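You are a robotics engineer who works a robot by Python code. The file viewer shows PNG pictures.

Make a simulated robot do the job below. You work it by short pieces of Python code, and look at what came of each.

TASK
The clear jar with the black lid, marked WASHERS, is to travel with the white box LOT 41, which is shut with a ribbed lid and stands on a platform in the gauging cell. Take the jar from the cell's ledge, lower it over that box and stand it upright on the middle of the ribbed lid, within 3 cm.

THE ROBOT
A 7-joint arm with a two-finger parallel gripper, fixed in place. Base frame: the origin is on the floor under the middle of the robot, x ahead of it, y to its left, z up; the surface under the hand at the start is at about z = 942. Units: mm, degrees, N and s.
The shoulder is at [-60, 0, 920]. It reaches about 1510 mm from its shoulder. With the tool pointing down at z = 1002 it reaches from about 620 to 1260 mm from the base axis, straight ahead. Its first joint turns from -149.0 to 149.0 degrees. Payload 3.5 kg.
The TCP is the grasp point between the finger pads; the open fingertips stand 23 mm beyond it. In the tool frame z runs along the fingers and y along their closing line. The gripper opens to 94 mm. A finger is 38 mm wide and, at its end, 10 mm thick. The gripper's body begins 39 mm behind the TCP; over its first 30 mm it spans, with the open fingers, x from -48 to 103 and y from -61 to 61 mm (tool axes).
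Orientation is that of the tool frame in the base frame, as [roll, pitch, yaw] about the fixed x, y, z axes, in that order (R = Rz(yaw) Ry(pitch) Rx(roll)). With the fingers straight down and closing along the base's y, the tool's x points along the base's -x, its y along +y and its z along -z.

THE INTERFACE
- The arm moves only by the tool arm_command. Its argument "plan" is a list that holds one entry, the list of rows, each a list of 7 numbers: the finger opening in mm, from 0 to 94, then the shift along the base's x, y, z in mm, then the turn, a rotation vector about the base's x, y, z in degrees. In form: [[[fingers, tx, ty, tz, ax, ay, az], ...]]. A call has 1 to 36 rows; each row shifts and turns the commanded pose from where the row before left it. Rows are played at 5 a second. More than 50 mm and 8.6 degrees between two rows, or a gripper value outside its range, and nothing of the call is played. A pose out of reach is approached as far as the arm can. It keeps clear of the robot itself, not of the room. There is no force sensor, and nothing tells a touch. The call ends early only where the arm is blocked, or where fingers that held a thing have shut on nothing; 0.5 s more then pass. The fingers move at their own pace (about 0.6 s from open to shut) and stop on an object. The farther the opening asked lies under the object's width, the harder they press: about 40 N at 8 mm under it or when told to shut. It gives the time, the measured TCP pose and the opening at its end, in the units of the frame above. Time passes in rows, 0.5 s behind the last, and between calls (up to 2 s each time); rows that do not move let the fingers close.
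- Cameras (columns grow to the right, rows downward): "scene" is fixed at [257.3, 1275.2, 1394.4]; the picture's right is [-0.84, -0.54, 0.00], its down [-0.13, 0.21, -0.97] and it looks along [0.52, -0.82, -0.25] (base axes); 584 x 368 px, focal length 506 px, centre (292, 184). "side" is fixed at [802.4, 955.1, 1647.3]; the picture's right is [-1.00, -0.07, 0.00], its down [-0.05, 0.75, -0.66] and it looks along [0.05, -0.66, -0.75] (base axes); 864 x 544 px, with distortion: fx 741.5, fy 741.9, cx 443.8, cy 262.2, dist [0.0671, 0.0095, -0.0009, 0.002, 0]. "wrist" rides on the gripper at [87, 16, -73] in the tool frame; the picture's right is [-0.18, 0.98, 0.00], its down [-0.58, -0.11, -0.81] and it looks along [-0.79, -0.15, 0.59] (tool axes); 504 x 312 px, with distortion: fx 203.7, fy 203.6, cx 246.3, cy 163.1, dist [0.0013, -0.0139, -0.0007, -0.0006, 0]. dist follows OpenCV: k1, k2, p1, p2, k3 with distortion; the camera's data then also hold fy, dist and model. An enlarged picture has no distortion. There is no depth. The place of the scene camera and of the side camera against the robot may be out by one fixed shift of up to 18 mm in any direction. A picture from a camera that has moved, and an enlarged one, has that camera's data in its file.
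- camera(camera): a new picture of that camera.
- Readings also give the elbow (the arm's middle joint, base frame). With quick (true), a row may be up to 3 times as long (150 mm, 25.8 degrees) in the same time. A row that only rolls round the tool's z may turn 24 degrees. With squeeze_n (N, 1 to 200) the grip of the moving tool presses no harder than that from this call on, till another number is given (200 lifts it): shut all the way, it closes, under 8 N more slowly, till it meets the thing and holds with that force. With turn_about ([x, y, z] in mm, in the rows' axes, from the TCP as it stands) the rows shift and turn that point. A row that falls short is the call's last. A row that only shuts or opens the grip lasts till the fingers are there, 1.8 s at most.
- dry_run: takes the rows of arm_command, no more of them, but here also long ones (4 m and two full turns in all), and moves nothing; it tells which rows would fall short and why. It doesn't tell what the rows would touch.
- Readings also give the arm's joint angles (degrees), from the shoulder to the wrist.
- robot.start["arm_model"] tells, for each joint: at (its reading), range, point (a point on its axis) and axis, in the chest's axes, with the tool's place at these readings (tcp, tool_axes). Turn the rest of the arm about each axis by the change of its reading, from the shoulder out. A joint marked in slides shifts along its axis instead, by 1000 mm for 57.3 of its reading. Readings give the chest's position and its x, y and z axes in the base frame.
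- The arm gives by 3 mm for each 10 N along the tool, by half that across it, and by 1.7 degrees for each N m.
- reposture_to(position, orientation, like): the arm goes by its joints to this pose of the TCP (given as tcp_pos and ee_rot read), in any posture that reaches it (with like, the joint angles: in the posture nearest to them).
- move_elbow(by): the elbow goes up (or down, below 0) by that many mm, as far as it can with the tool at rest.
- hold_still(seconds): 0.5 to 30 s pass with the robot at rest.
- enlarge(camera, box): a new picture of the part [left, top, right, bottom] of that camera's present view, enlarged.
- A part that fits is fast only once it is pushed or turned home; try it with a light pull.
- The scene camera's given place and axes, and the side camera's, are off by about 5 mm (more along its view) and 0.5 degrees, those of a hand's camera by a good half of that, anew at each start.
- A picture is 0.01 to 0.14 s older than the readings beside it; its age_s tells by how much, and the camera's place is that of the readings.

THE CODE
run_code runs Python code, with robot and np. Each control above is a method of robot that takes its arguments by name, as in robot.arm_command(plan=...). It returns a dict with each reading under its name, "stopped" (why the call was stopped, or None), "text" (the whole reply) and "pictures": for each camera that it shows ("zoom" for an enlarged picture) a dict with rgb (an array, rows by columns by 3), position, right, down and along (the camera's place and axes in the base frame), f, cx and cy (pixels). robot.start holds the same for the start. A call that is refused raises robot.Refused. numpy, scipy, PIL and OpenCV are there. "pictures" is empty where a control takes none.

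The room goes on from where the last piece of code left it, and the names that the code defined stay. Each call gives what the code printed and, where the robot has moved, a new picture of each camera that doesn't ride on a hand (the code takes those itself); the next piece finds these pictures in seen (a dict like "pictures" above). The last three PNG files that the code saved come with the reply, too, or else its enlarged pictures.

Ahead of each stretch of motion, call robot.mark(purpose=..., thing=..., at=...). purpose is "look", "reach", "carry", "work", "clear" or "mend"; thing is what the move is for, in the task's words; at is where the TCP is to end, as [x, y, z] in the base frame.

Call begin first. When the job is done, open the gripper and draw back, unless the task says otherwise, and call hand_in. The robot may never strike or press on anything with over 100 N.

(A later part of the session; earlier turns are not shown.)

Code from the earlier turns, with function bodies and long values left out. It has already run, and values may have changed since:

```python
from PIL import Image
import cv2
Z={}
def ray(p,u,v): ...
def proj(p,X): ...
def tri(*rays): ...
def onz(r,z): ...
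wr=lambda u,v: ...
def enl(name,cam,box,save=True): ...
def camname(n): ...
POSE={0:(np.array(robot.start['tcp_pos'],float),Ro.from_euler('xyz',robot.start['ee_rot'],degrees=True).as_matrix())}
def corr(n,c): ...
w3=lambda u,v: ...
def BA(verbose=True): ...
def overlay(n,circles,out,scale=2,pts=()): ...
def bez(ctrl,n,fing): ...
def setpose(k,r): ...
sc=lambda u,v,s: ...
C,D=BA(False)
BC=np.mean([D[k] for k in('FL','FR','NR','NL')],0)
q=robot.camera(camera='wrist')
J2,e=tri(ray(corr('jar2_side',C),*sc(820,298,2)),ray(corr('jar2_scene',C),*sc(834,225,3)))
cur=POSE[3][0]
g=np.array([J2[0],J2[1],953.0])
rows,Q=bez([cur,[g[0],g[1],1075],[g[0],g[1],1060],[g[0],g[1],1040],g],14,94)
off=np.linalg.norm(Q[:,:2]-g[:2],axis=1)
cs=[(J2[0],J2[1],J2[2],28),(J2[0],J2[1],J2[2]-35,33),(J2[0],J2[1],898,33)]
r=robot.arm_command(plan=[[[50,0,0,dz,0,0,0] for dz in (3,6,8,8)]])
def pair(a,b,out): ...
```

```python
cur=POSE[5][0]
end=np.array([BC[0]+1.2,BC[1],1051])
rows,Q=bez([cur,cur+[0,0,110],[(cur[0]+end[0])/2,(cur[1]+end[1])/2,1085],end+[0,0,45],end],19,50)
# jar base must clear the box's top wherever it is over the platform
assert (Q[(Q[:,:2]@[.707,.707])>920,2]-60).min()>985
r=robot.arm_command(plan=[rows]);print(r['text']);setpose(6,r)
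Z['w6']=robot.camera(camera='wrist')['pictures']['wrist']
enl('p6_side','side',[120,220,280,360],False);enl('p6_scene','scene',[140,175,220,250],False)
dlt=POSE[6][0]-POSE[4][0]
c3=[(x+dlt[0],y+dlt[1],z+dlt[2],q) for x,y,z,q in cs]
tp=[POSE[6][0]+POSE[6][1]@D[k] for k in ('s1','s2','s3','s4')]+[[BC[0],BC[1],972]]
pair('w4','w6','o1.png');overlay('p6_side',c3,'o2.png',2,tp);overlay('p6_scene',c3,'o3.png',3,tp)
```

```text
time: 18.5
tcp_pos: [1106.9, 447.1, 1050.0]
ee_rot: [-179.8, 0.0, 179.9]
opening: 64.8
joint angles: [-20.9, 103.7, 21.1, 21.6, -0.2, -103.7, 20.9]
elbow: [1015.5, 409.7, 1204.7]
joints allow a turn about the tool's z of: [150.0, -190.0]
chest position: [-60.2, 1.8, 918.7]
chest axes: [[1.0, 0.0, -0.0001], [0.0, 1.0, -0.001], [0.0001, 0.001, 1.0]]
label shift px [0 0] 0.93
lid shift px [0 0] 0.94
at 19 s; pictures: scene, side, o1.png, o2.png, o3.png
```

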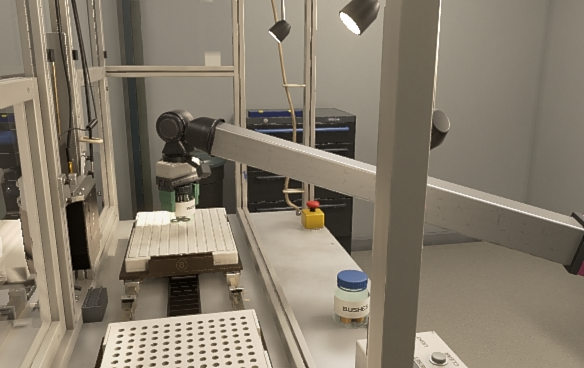

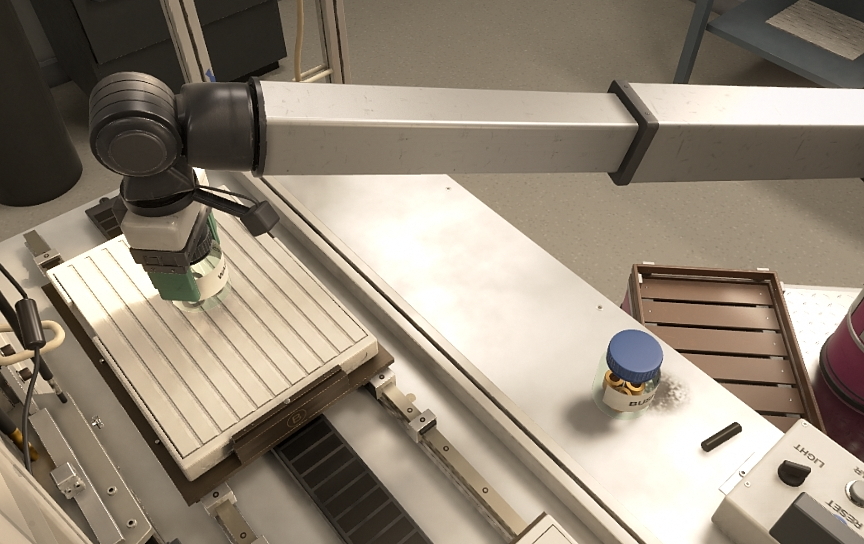

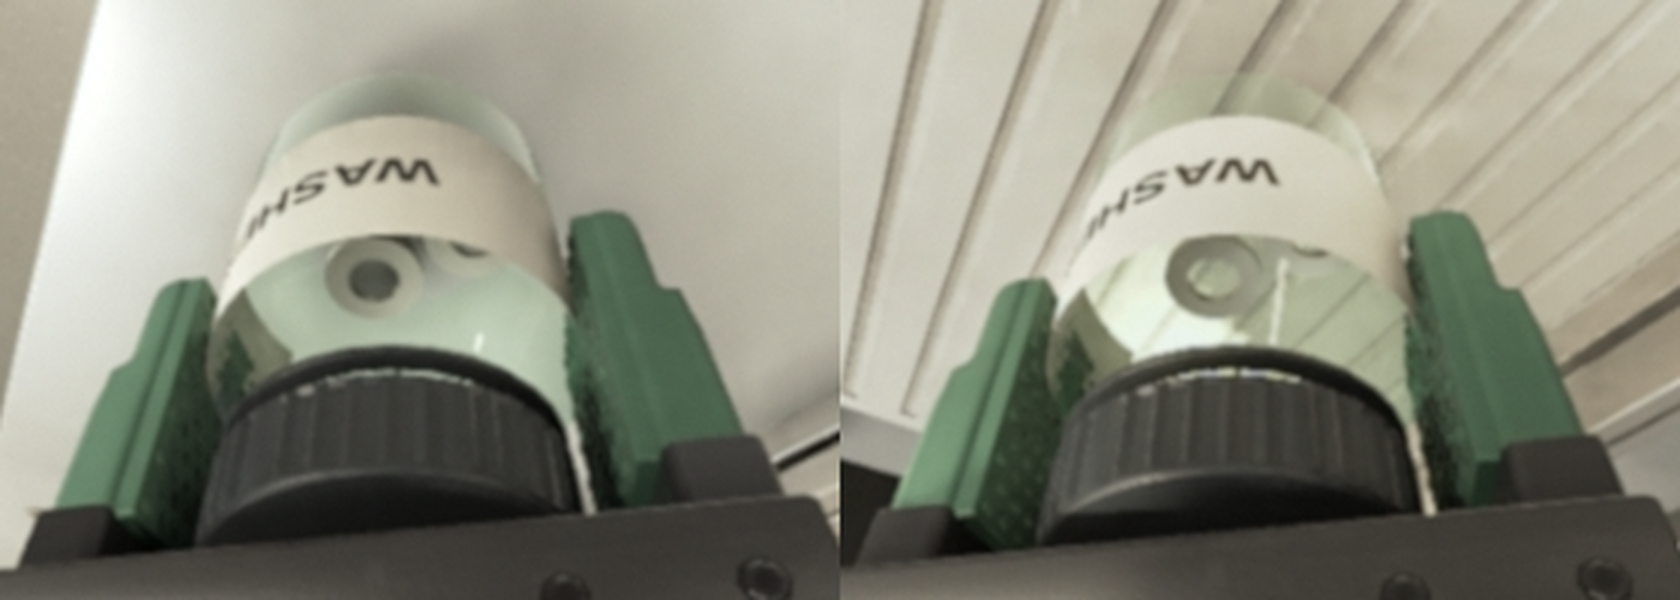

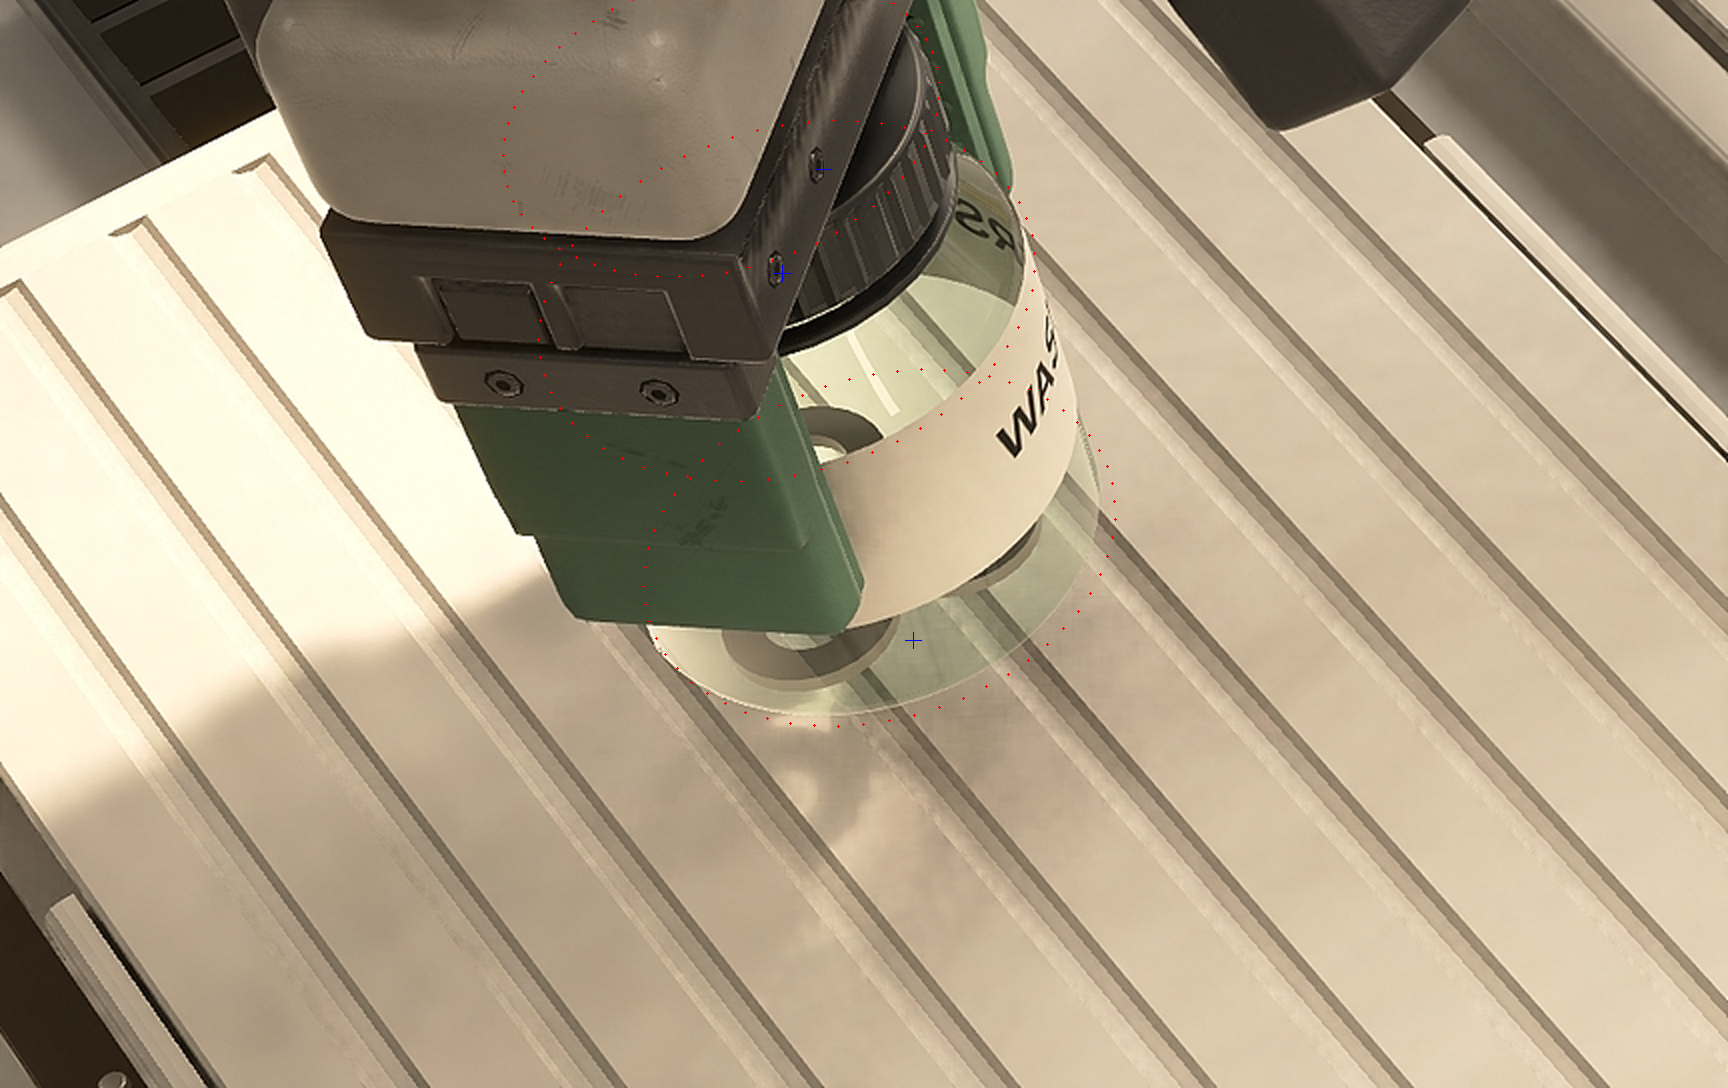

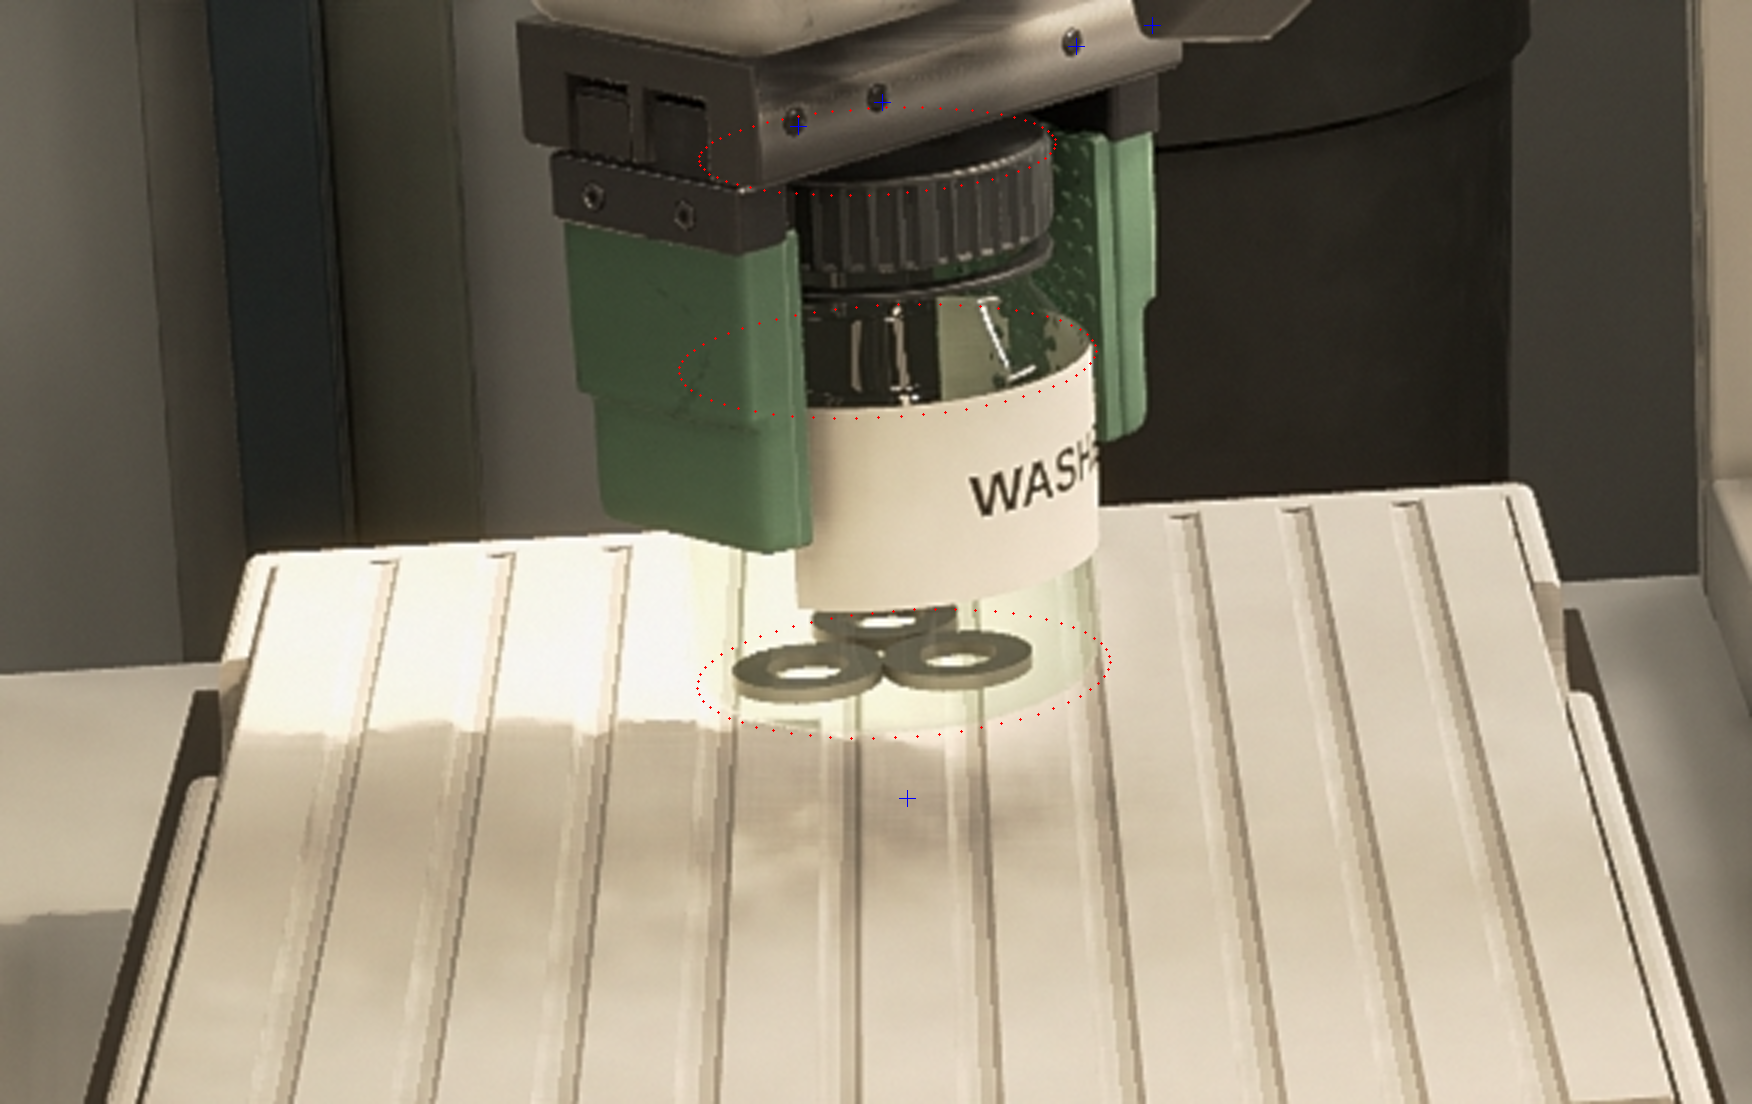

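```python
r=robot.arm_command(plan=[[[50,0,0,dz,0,0,0] for dz in (-4,-6,-5,-3.5,-2.5,-1.5)]]);print(r['text']);setpose(7,r)
Z['w7']=robot.camera(camera='wrist')['pictures']['wrist']
enl('p7_side','side',[120,220,280,360],False);enl('p7_scene','scene',[140,175,220,250],False)
def track(a,b,box,m=70):
    A=cv2.cvtColor(Z[a]['rgb'],cv2.COLOR_RGB2GRAY);B=cv2.cvtColor(Z[b]['rgb'],cv2.COLOR_RGB2GRAY)
    x0,y0,x1,y1=box
    M=cv2.matchTemplate(B,A[y0:y1,x0:x1],cv2.TM_CCOEFF_NORMED);_,v,_,(x,y)=cv2.minMaxLoc(M)
    sub=lambda a,b,c:(a-c)/(2*(a-2*b+c))
    return np.array([x+sub(*M[y,x-1:x+2])-x0,y+sub(*M[y-1:y+2,x])-y0]),v
P=corr('p7_scene',C);X=np.array([1073,452,1030.]);k=(proj(P,X-[0,0,20])-proj(P,X))[1]/20
for nm,b in {'label':(318,145,360,177),'hand':(255,22,302,50)}.items():
    s,v=track('p6_scene','p7_scene',b);print(nm,s,v,'mm down',s[1]/k)
pair('w6','w7','o1.png')
c4=[(BC[0],BC[1],972,33)]
overlay('p7_side',c4,'o2.png',2,[[BC[0],BC[1],972]]);overlay('p7_scene',c4,'o3.png',3,[[BC[0],BC[1],972]])
```

```text
time: 19.9
tcp_pos: [1105.6, 447.0, 1029.7]
ee_rot: [-179.8, 0.0, 179.9]
opening: 64.8
joint angles: [-20.9, 102.8, 20.9, 21.5, -0.2, -102.8, 20.9]
elbow: [1017.2, 409.1, 1178.3]
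joints allow a turn about the tool's z of: [150.0, -190.0]
chest position: [-60.3, 1.7, 918.7]
chest axes: [[1.0, 0.0, 0.0], [0.0, 1.0, -0.0009], [0.0, 0.0009, 1.0]]
label [ 6.02 40.61] 0.9506821632385254 mm down 20.42554802112144
hand [ 6.42 42.07] 0.8812252283096313 mm down 21.160252579857698
label shift px [0 0] 0.97
lid shift px [0 0] 0.96
at 20 s; pictures: scene, side, o1.png, o2.png, o3.png
```

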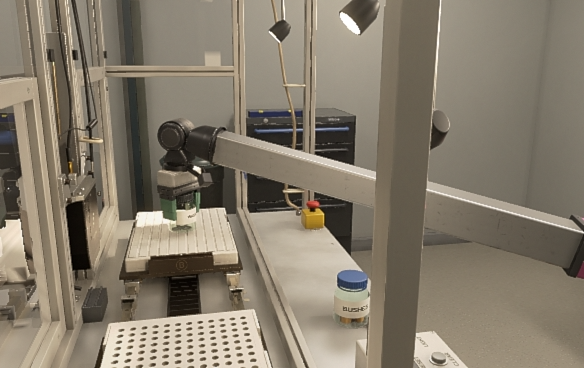

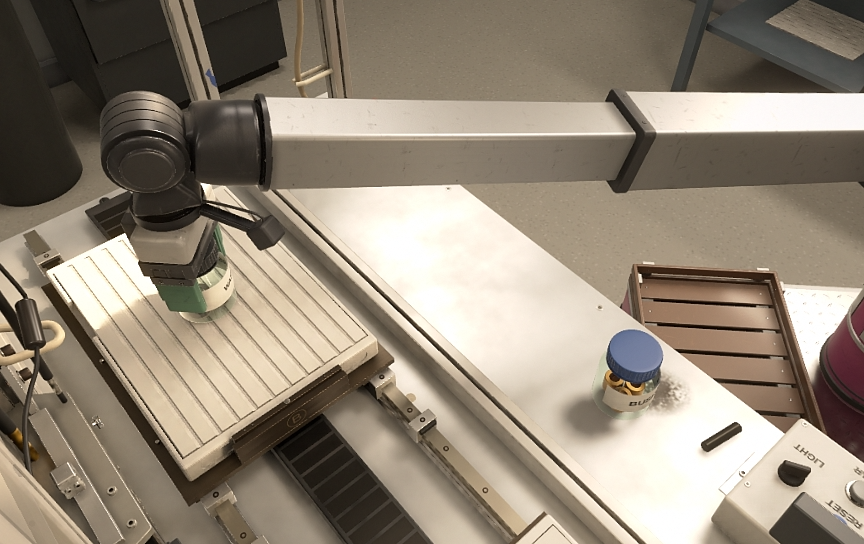

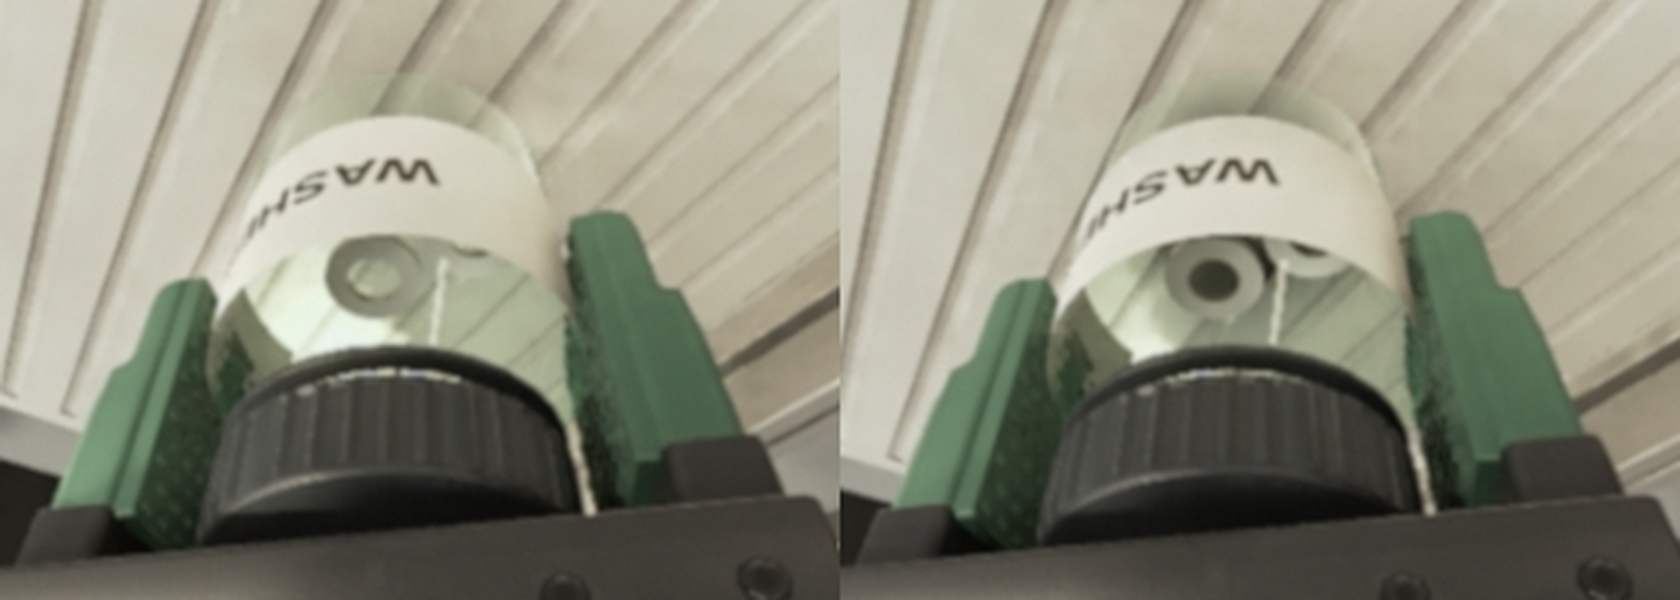

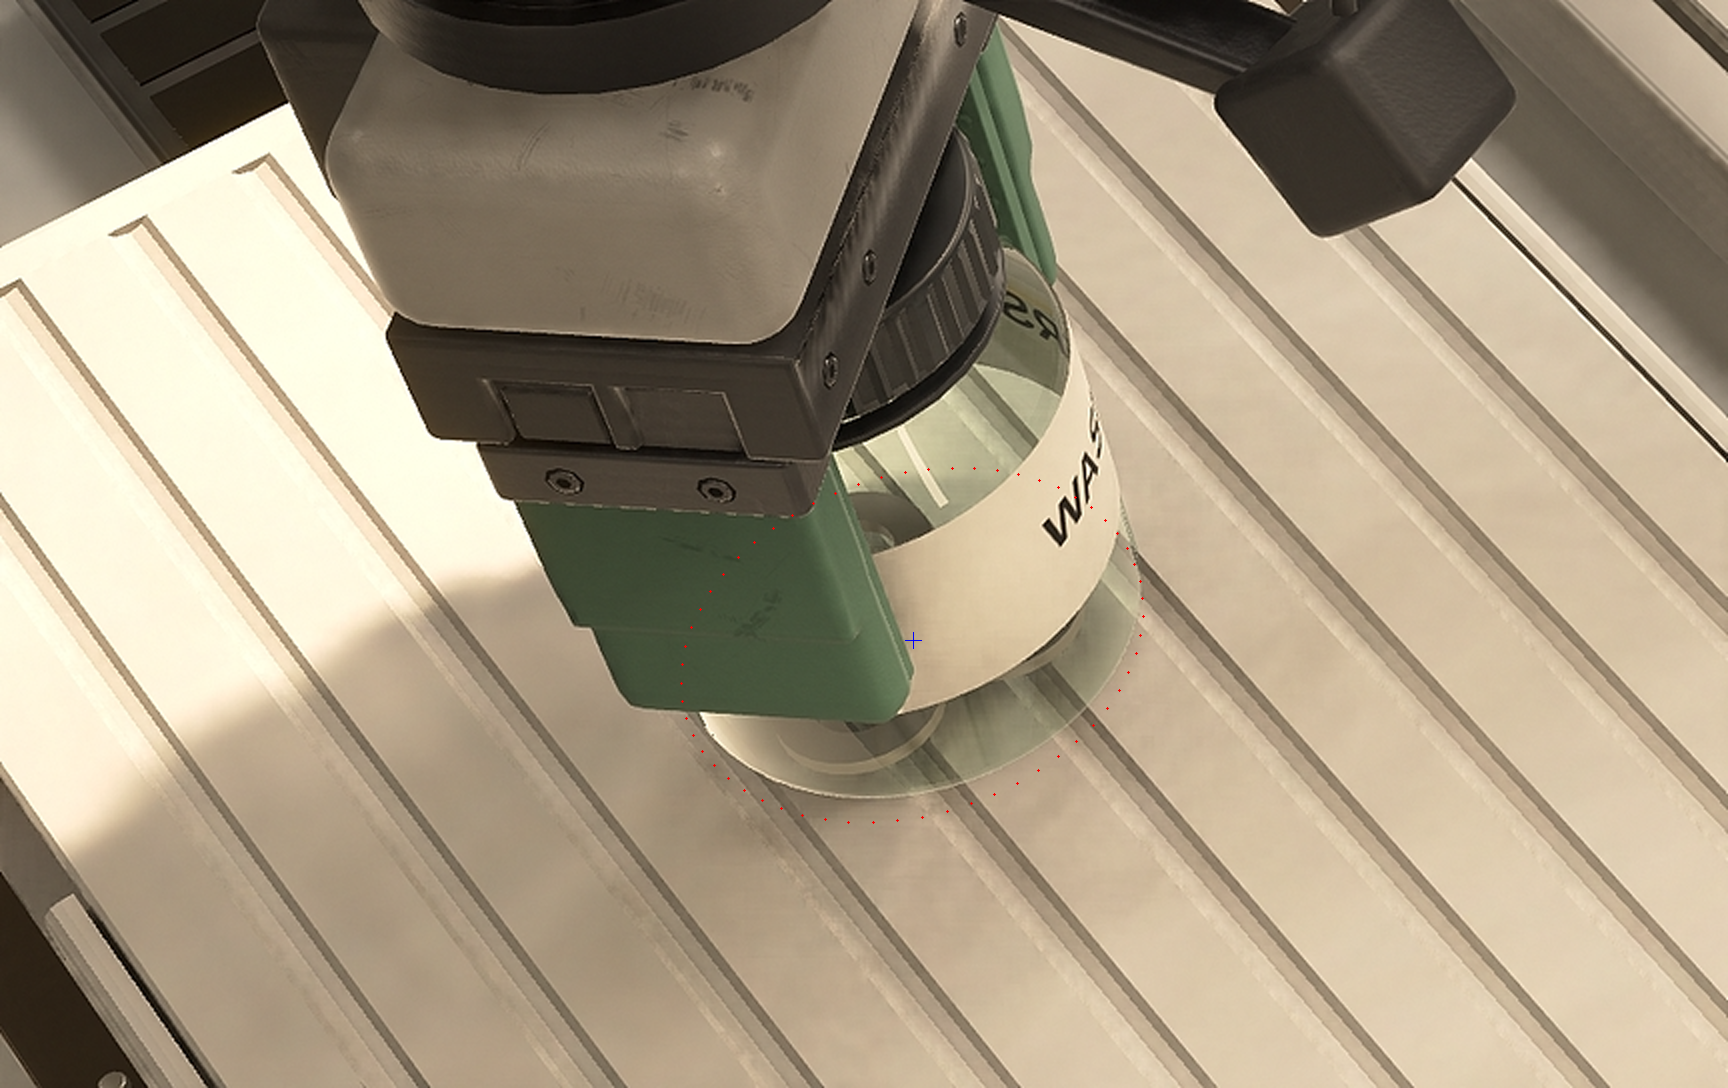

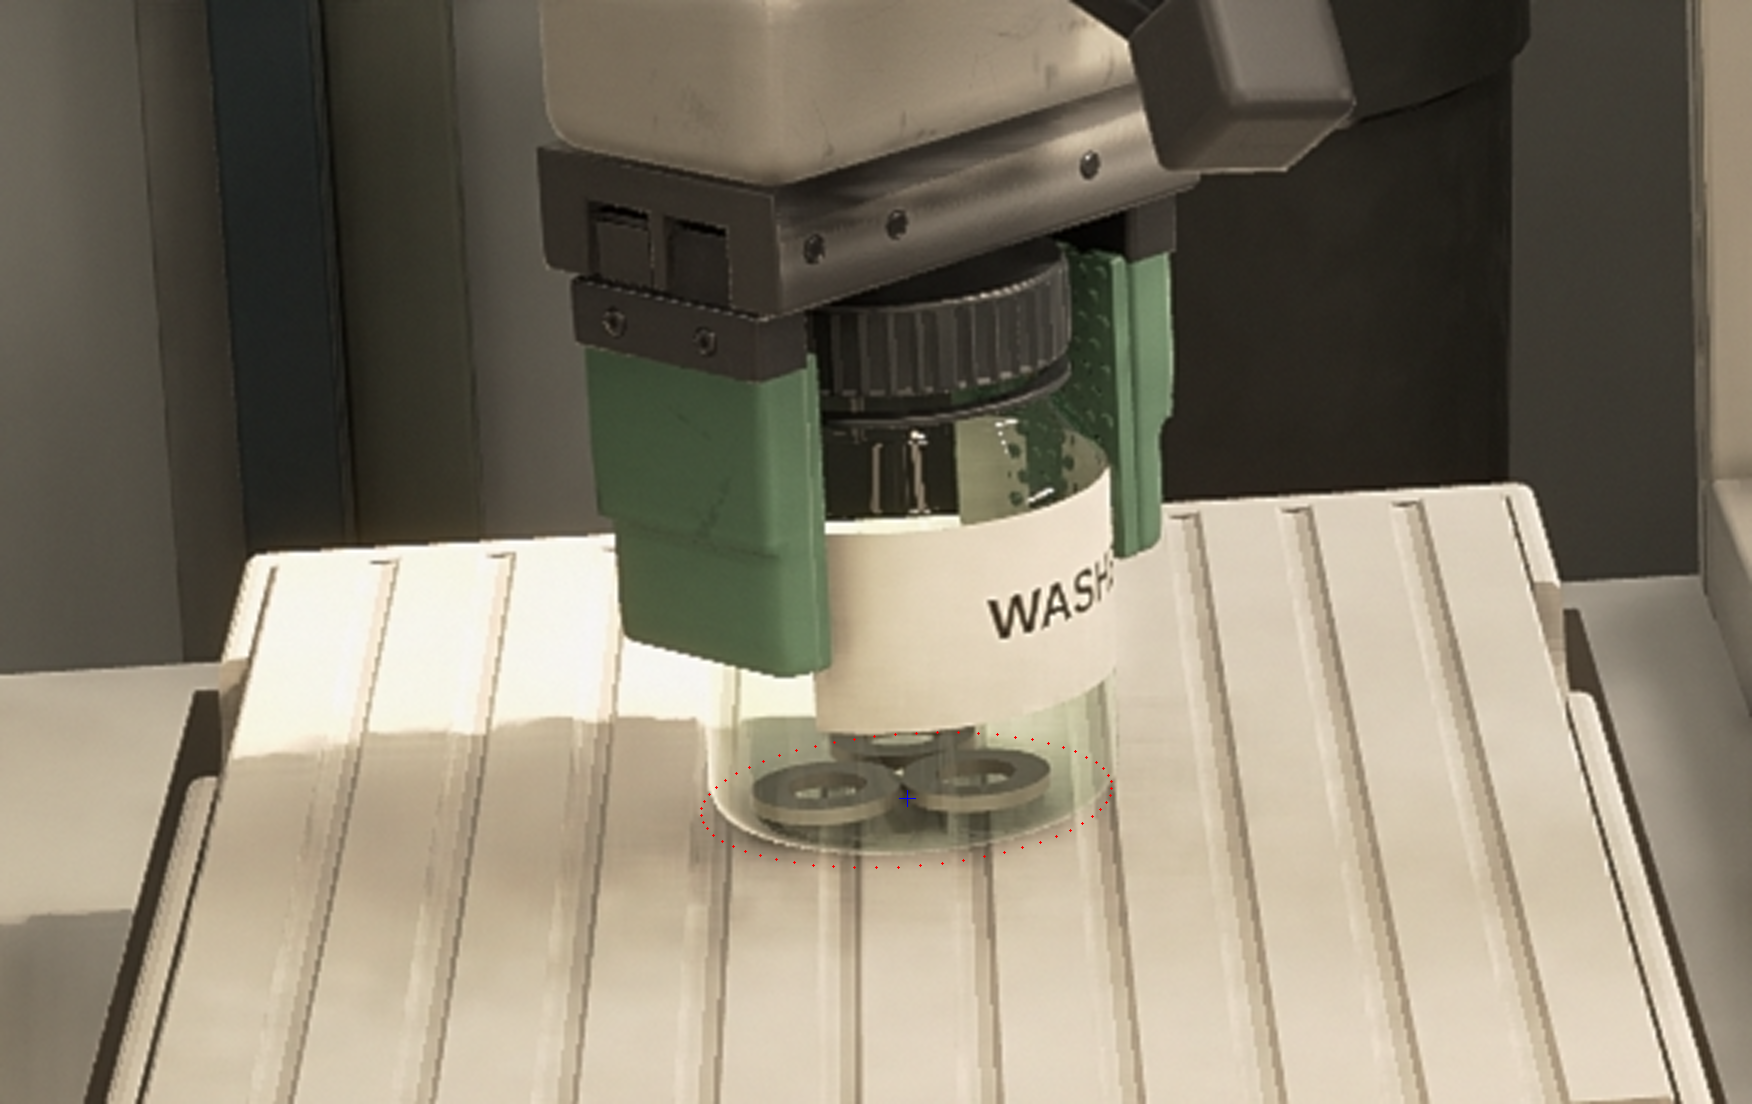

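```python
cur=POSE[7][0];end=cur+[-45,-17,140]
rows,Q=bez([cur,cur+[0,0,90],cur+[0,0,110],cur+[0,0,125],end],8,94)
print(Q-cur)
robot.mark(purpose='clear',thing='WASHERS jar on box LOT 41',at=[float(v) for v in end])
r=robot.arm_command(plan=[[[94,0,0,0,0,0,0]]+rows]);print(r['text'])
enl('p8_side','side',[120,220,280,360],False);enl('p8_scene','scene',[140,175,220,250],False)
print('label shift',track('p7_scene','p8_scene',(324,185,366,217)))
Z['w8']=robot.camera(camera='wrist')['pictures']['wrist']
c4=[(BC[0],BC[1],974,33),(BC[0],BC[1],1062,28)]
overlay('w8',c4,'o1.png',2);overlay('p8_side',c4,'o2.png',2,[[BC[0],BC[1],972]]);overlay('p8_scene',c4,'o3.png',2,[[BC[0],BC[1],972]])
```

```text
[[  0.     0.     0.  ]
 [ -0.    -0.     7.09]
 [ -0.    -0.    25.79]
 [ -0.05  -0.02  52.22]
 [ -0.57  -0.21  82.51]
 [ -5.39  -2.04 112.19]
 [-22.64  -8.55 130.42]
 [-38.7  -14.62 137.78]
 [-45.   -17.   140.  ]]
time: 22.5
tcp_pos: [1059.7, 428.2, 1168.4]
ee_rot: [-179.7, 0.1, 179.9]
opening: 93.8
joint angles: [-20.9, 109.4, 20.7, 21.2, -0.3, -109.4, 20.9]
elbow: [970.4, 395.3, 1309.0]
joints allow a turn about the tool's z of: [150.0, -10.0]
chest position: [-60.3, 1.7, 918.7]
chest axes: [[1.0, 0.0, 0.0], [0.0, 1.0, -0.0009], [0.0, 0.0009, 1.0]]
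label shift (array([0.05, 0.77], dtype=float32), 0.9773695468902588)
at 23 s; pictures: scene, side, o1.png, o2.png, o3.png
```

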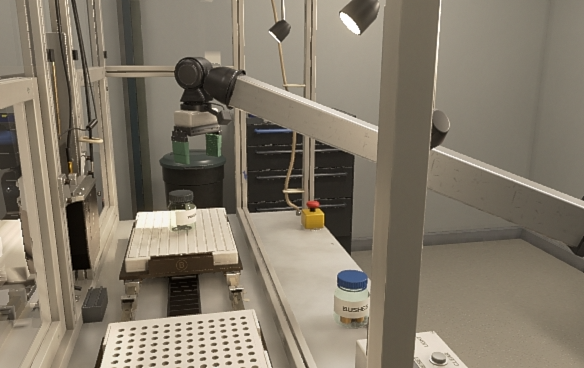

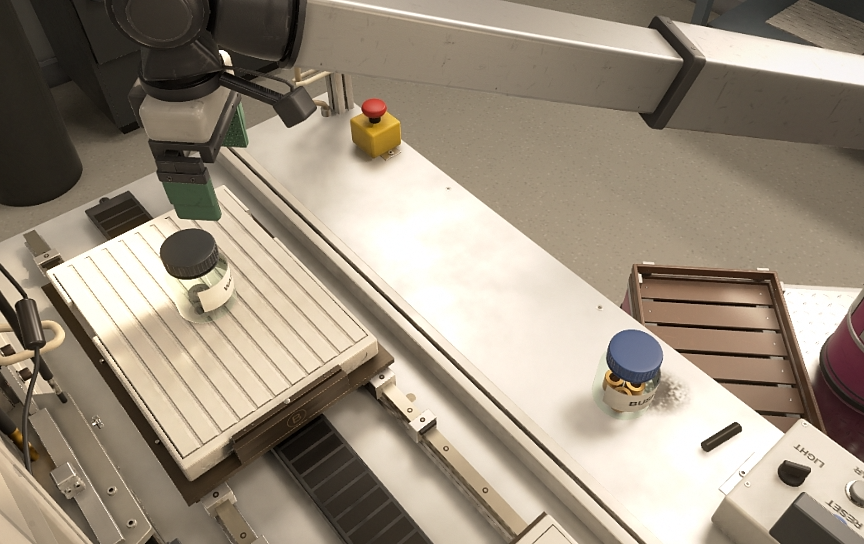

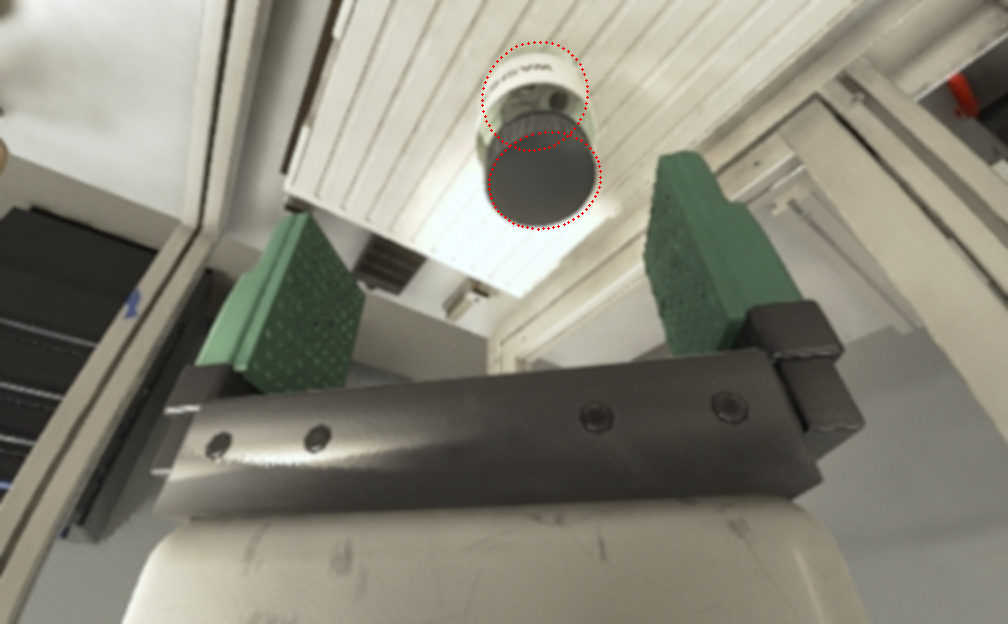

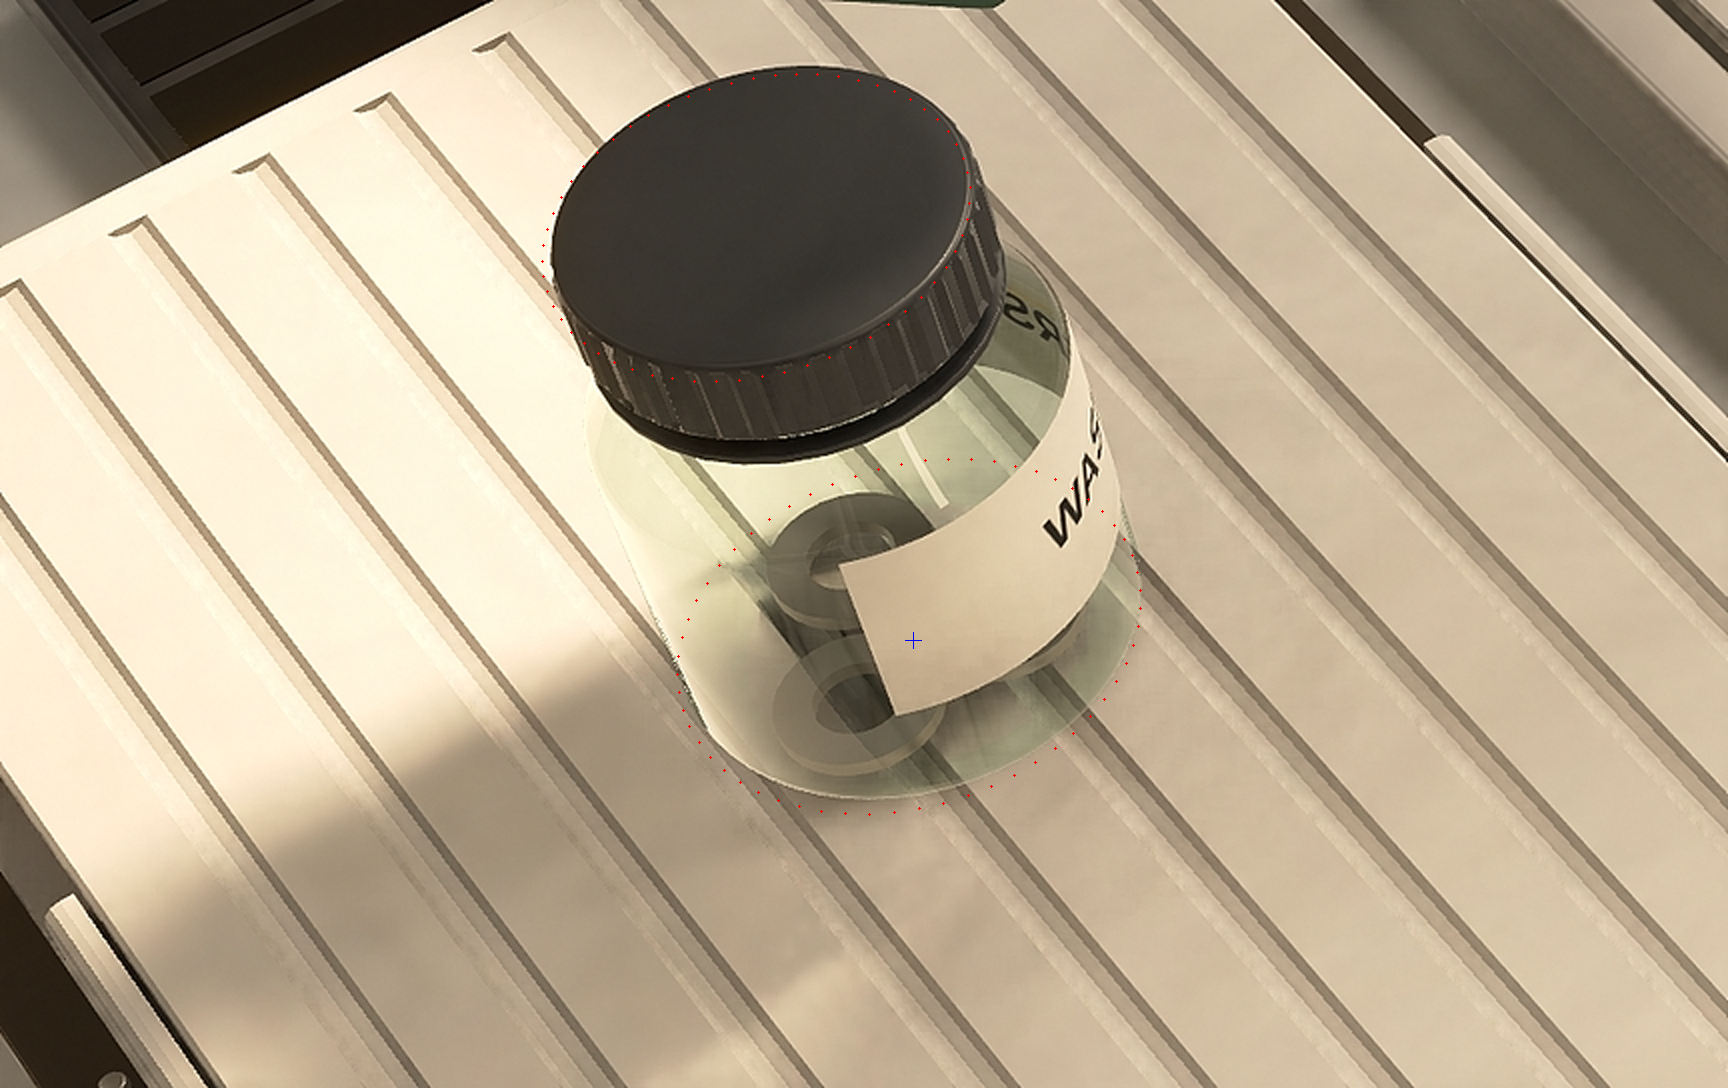

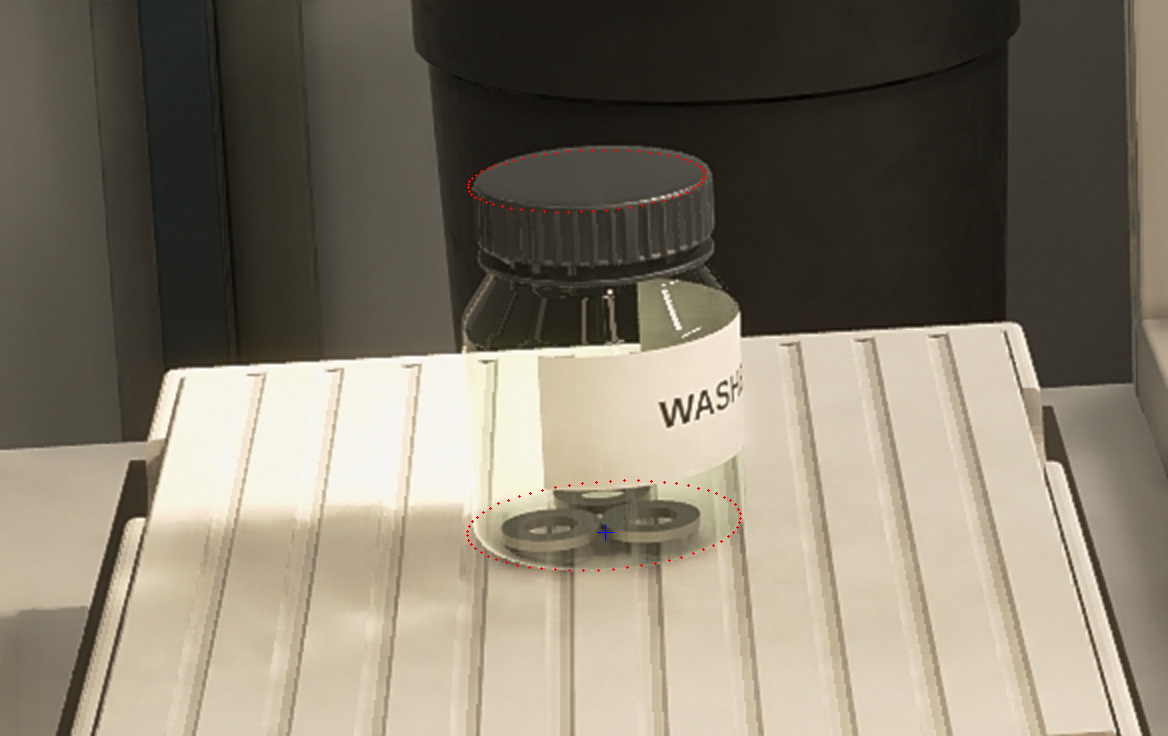

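Request:
hand_in()

```text
Handed in.
```

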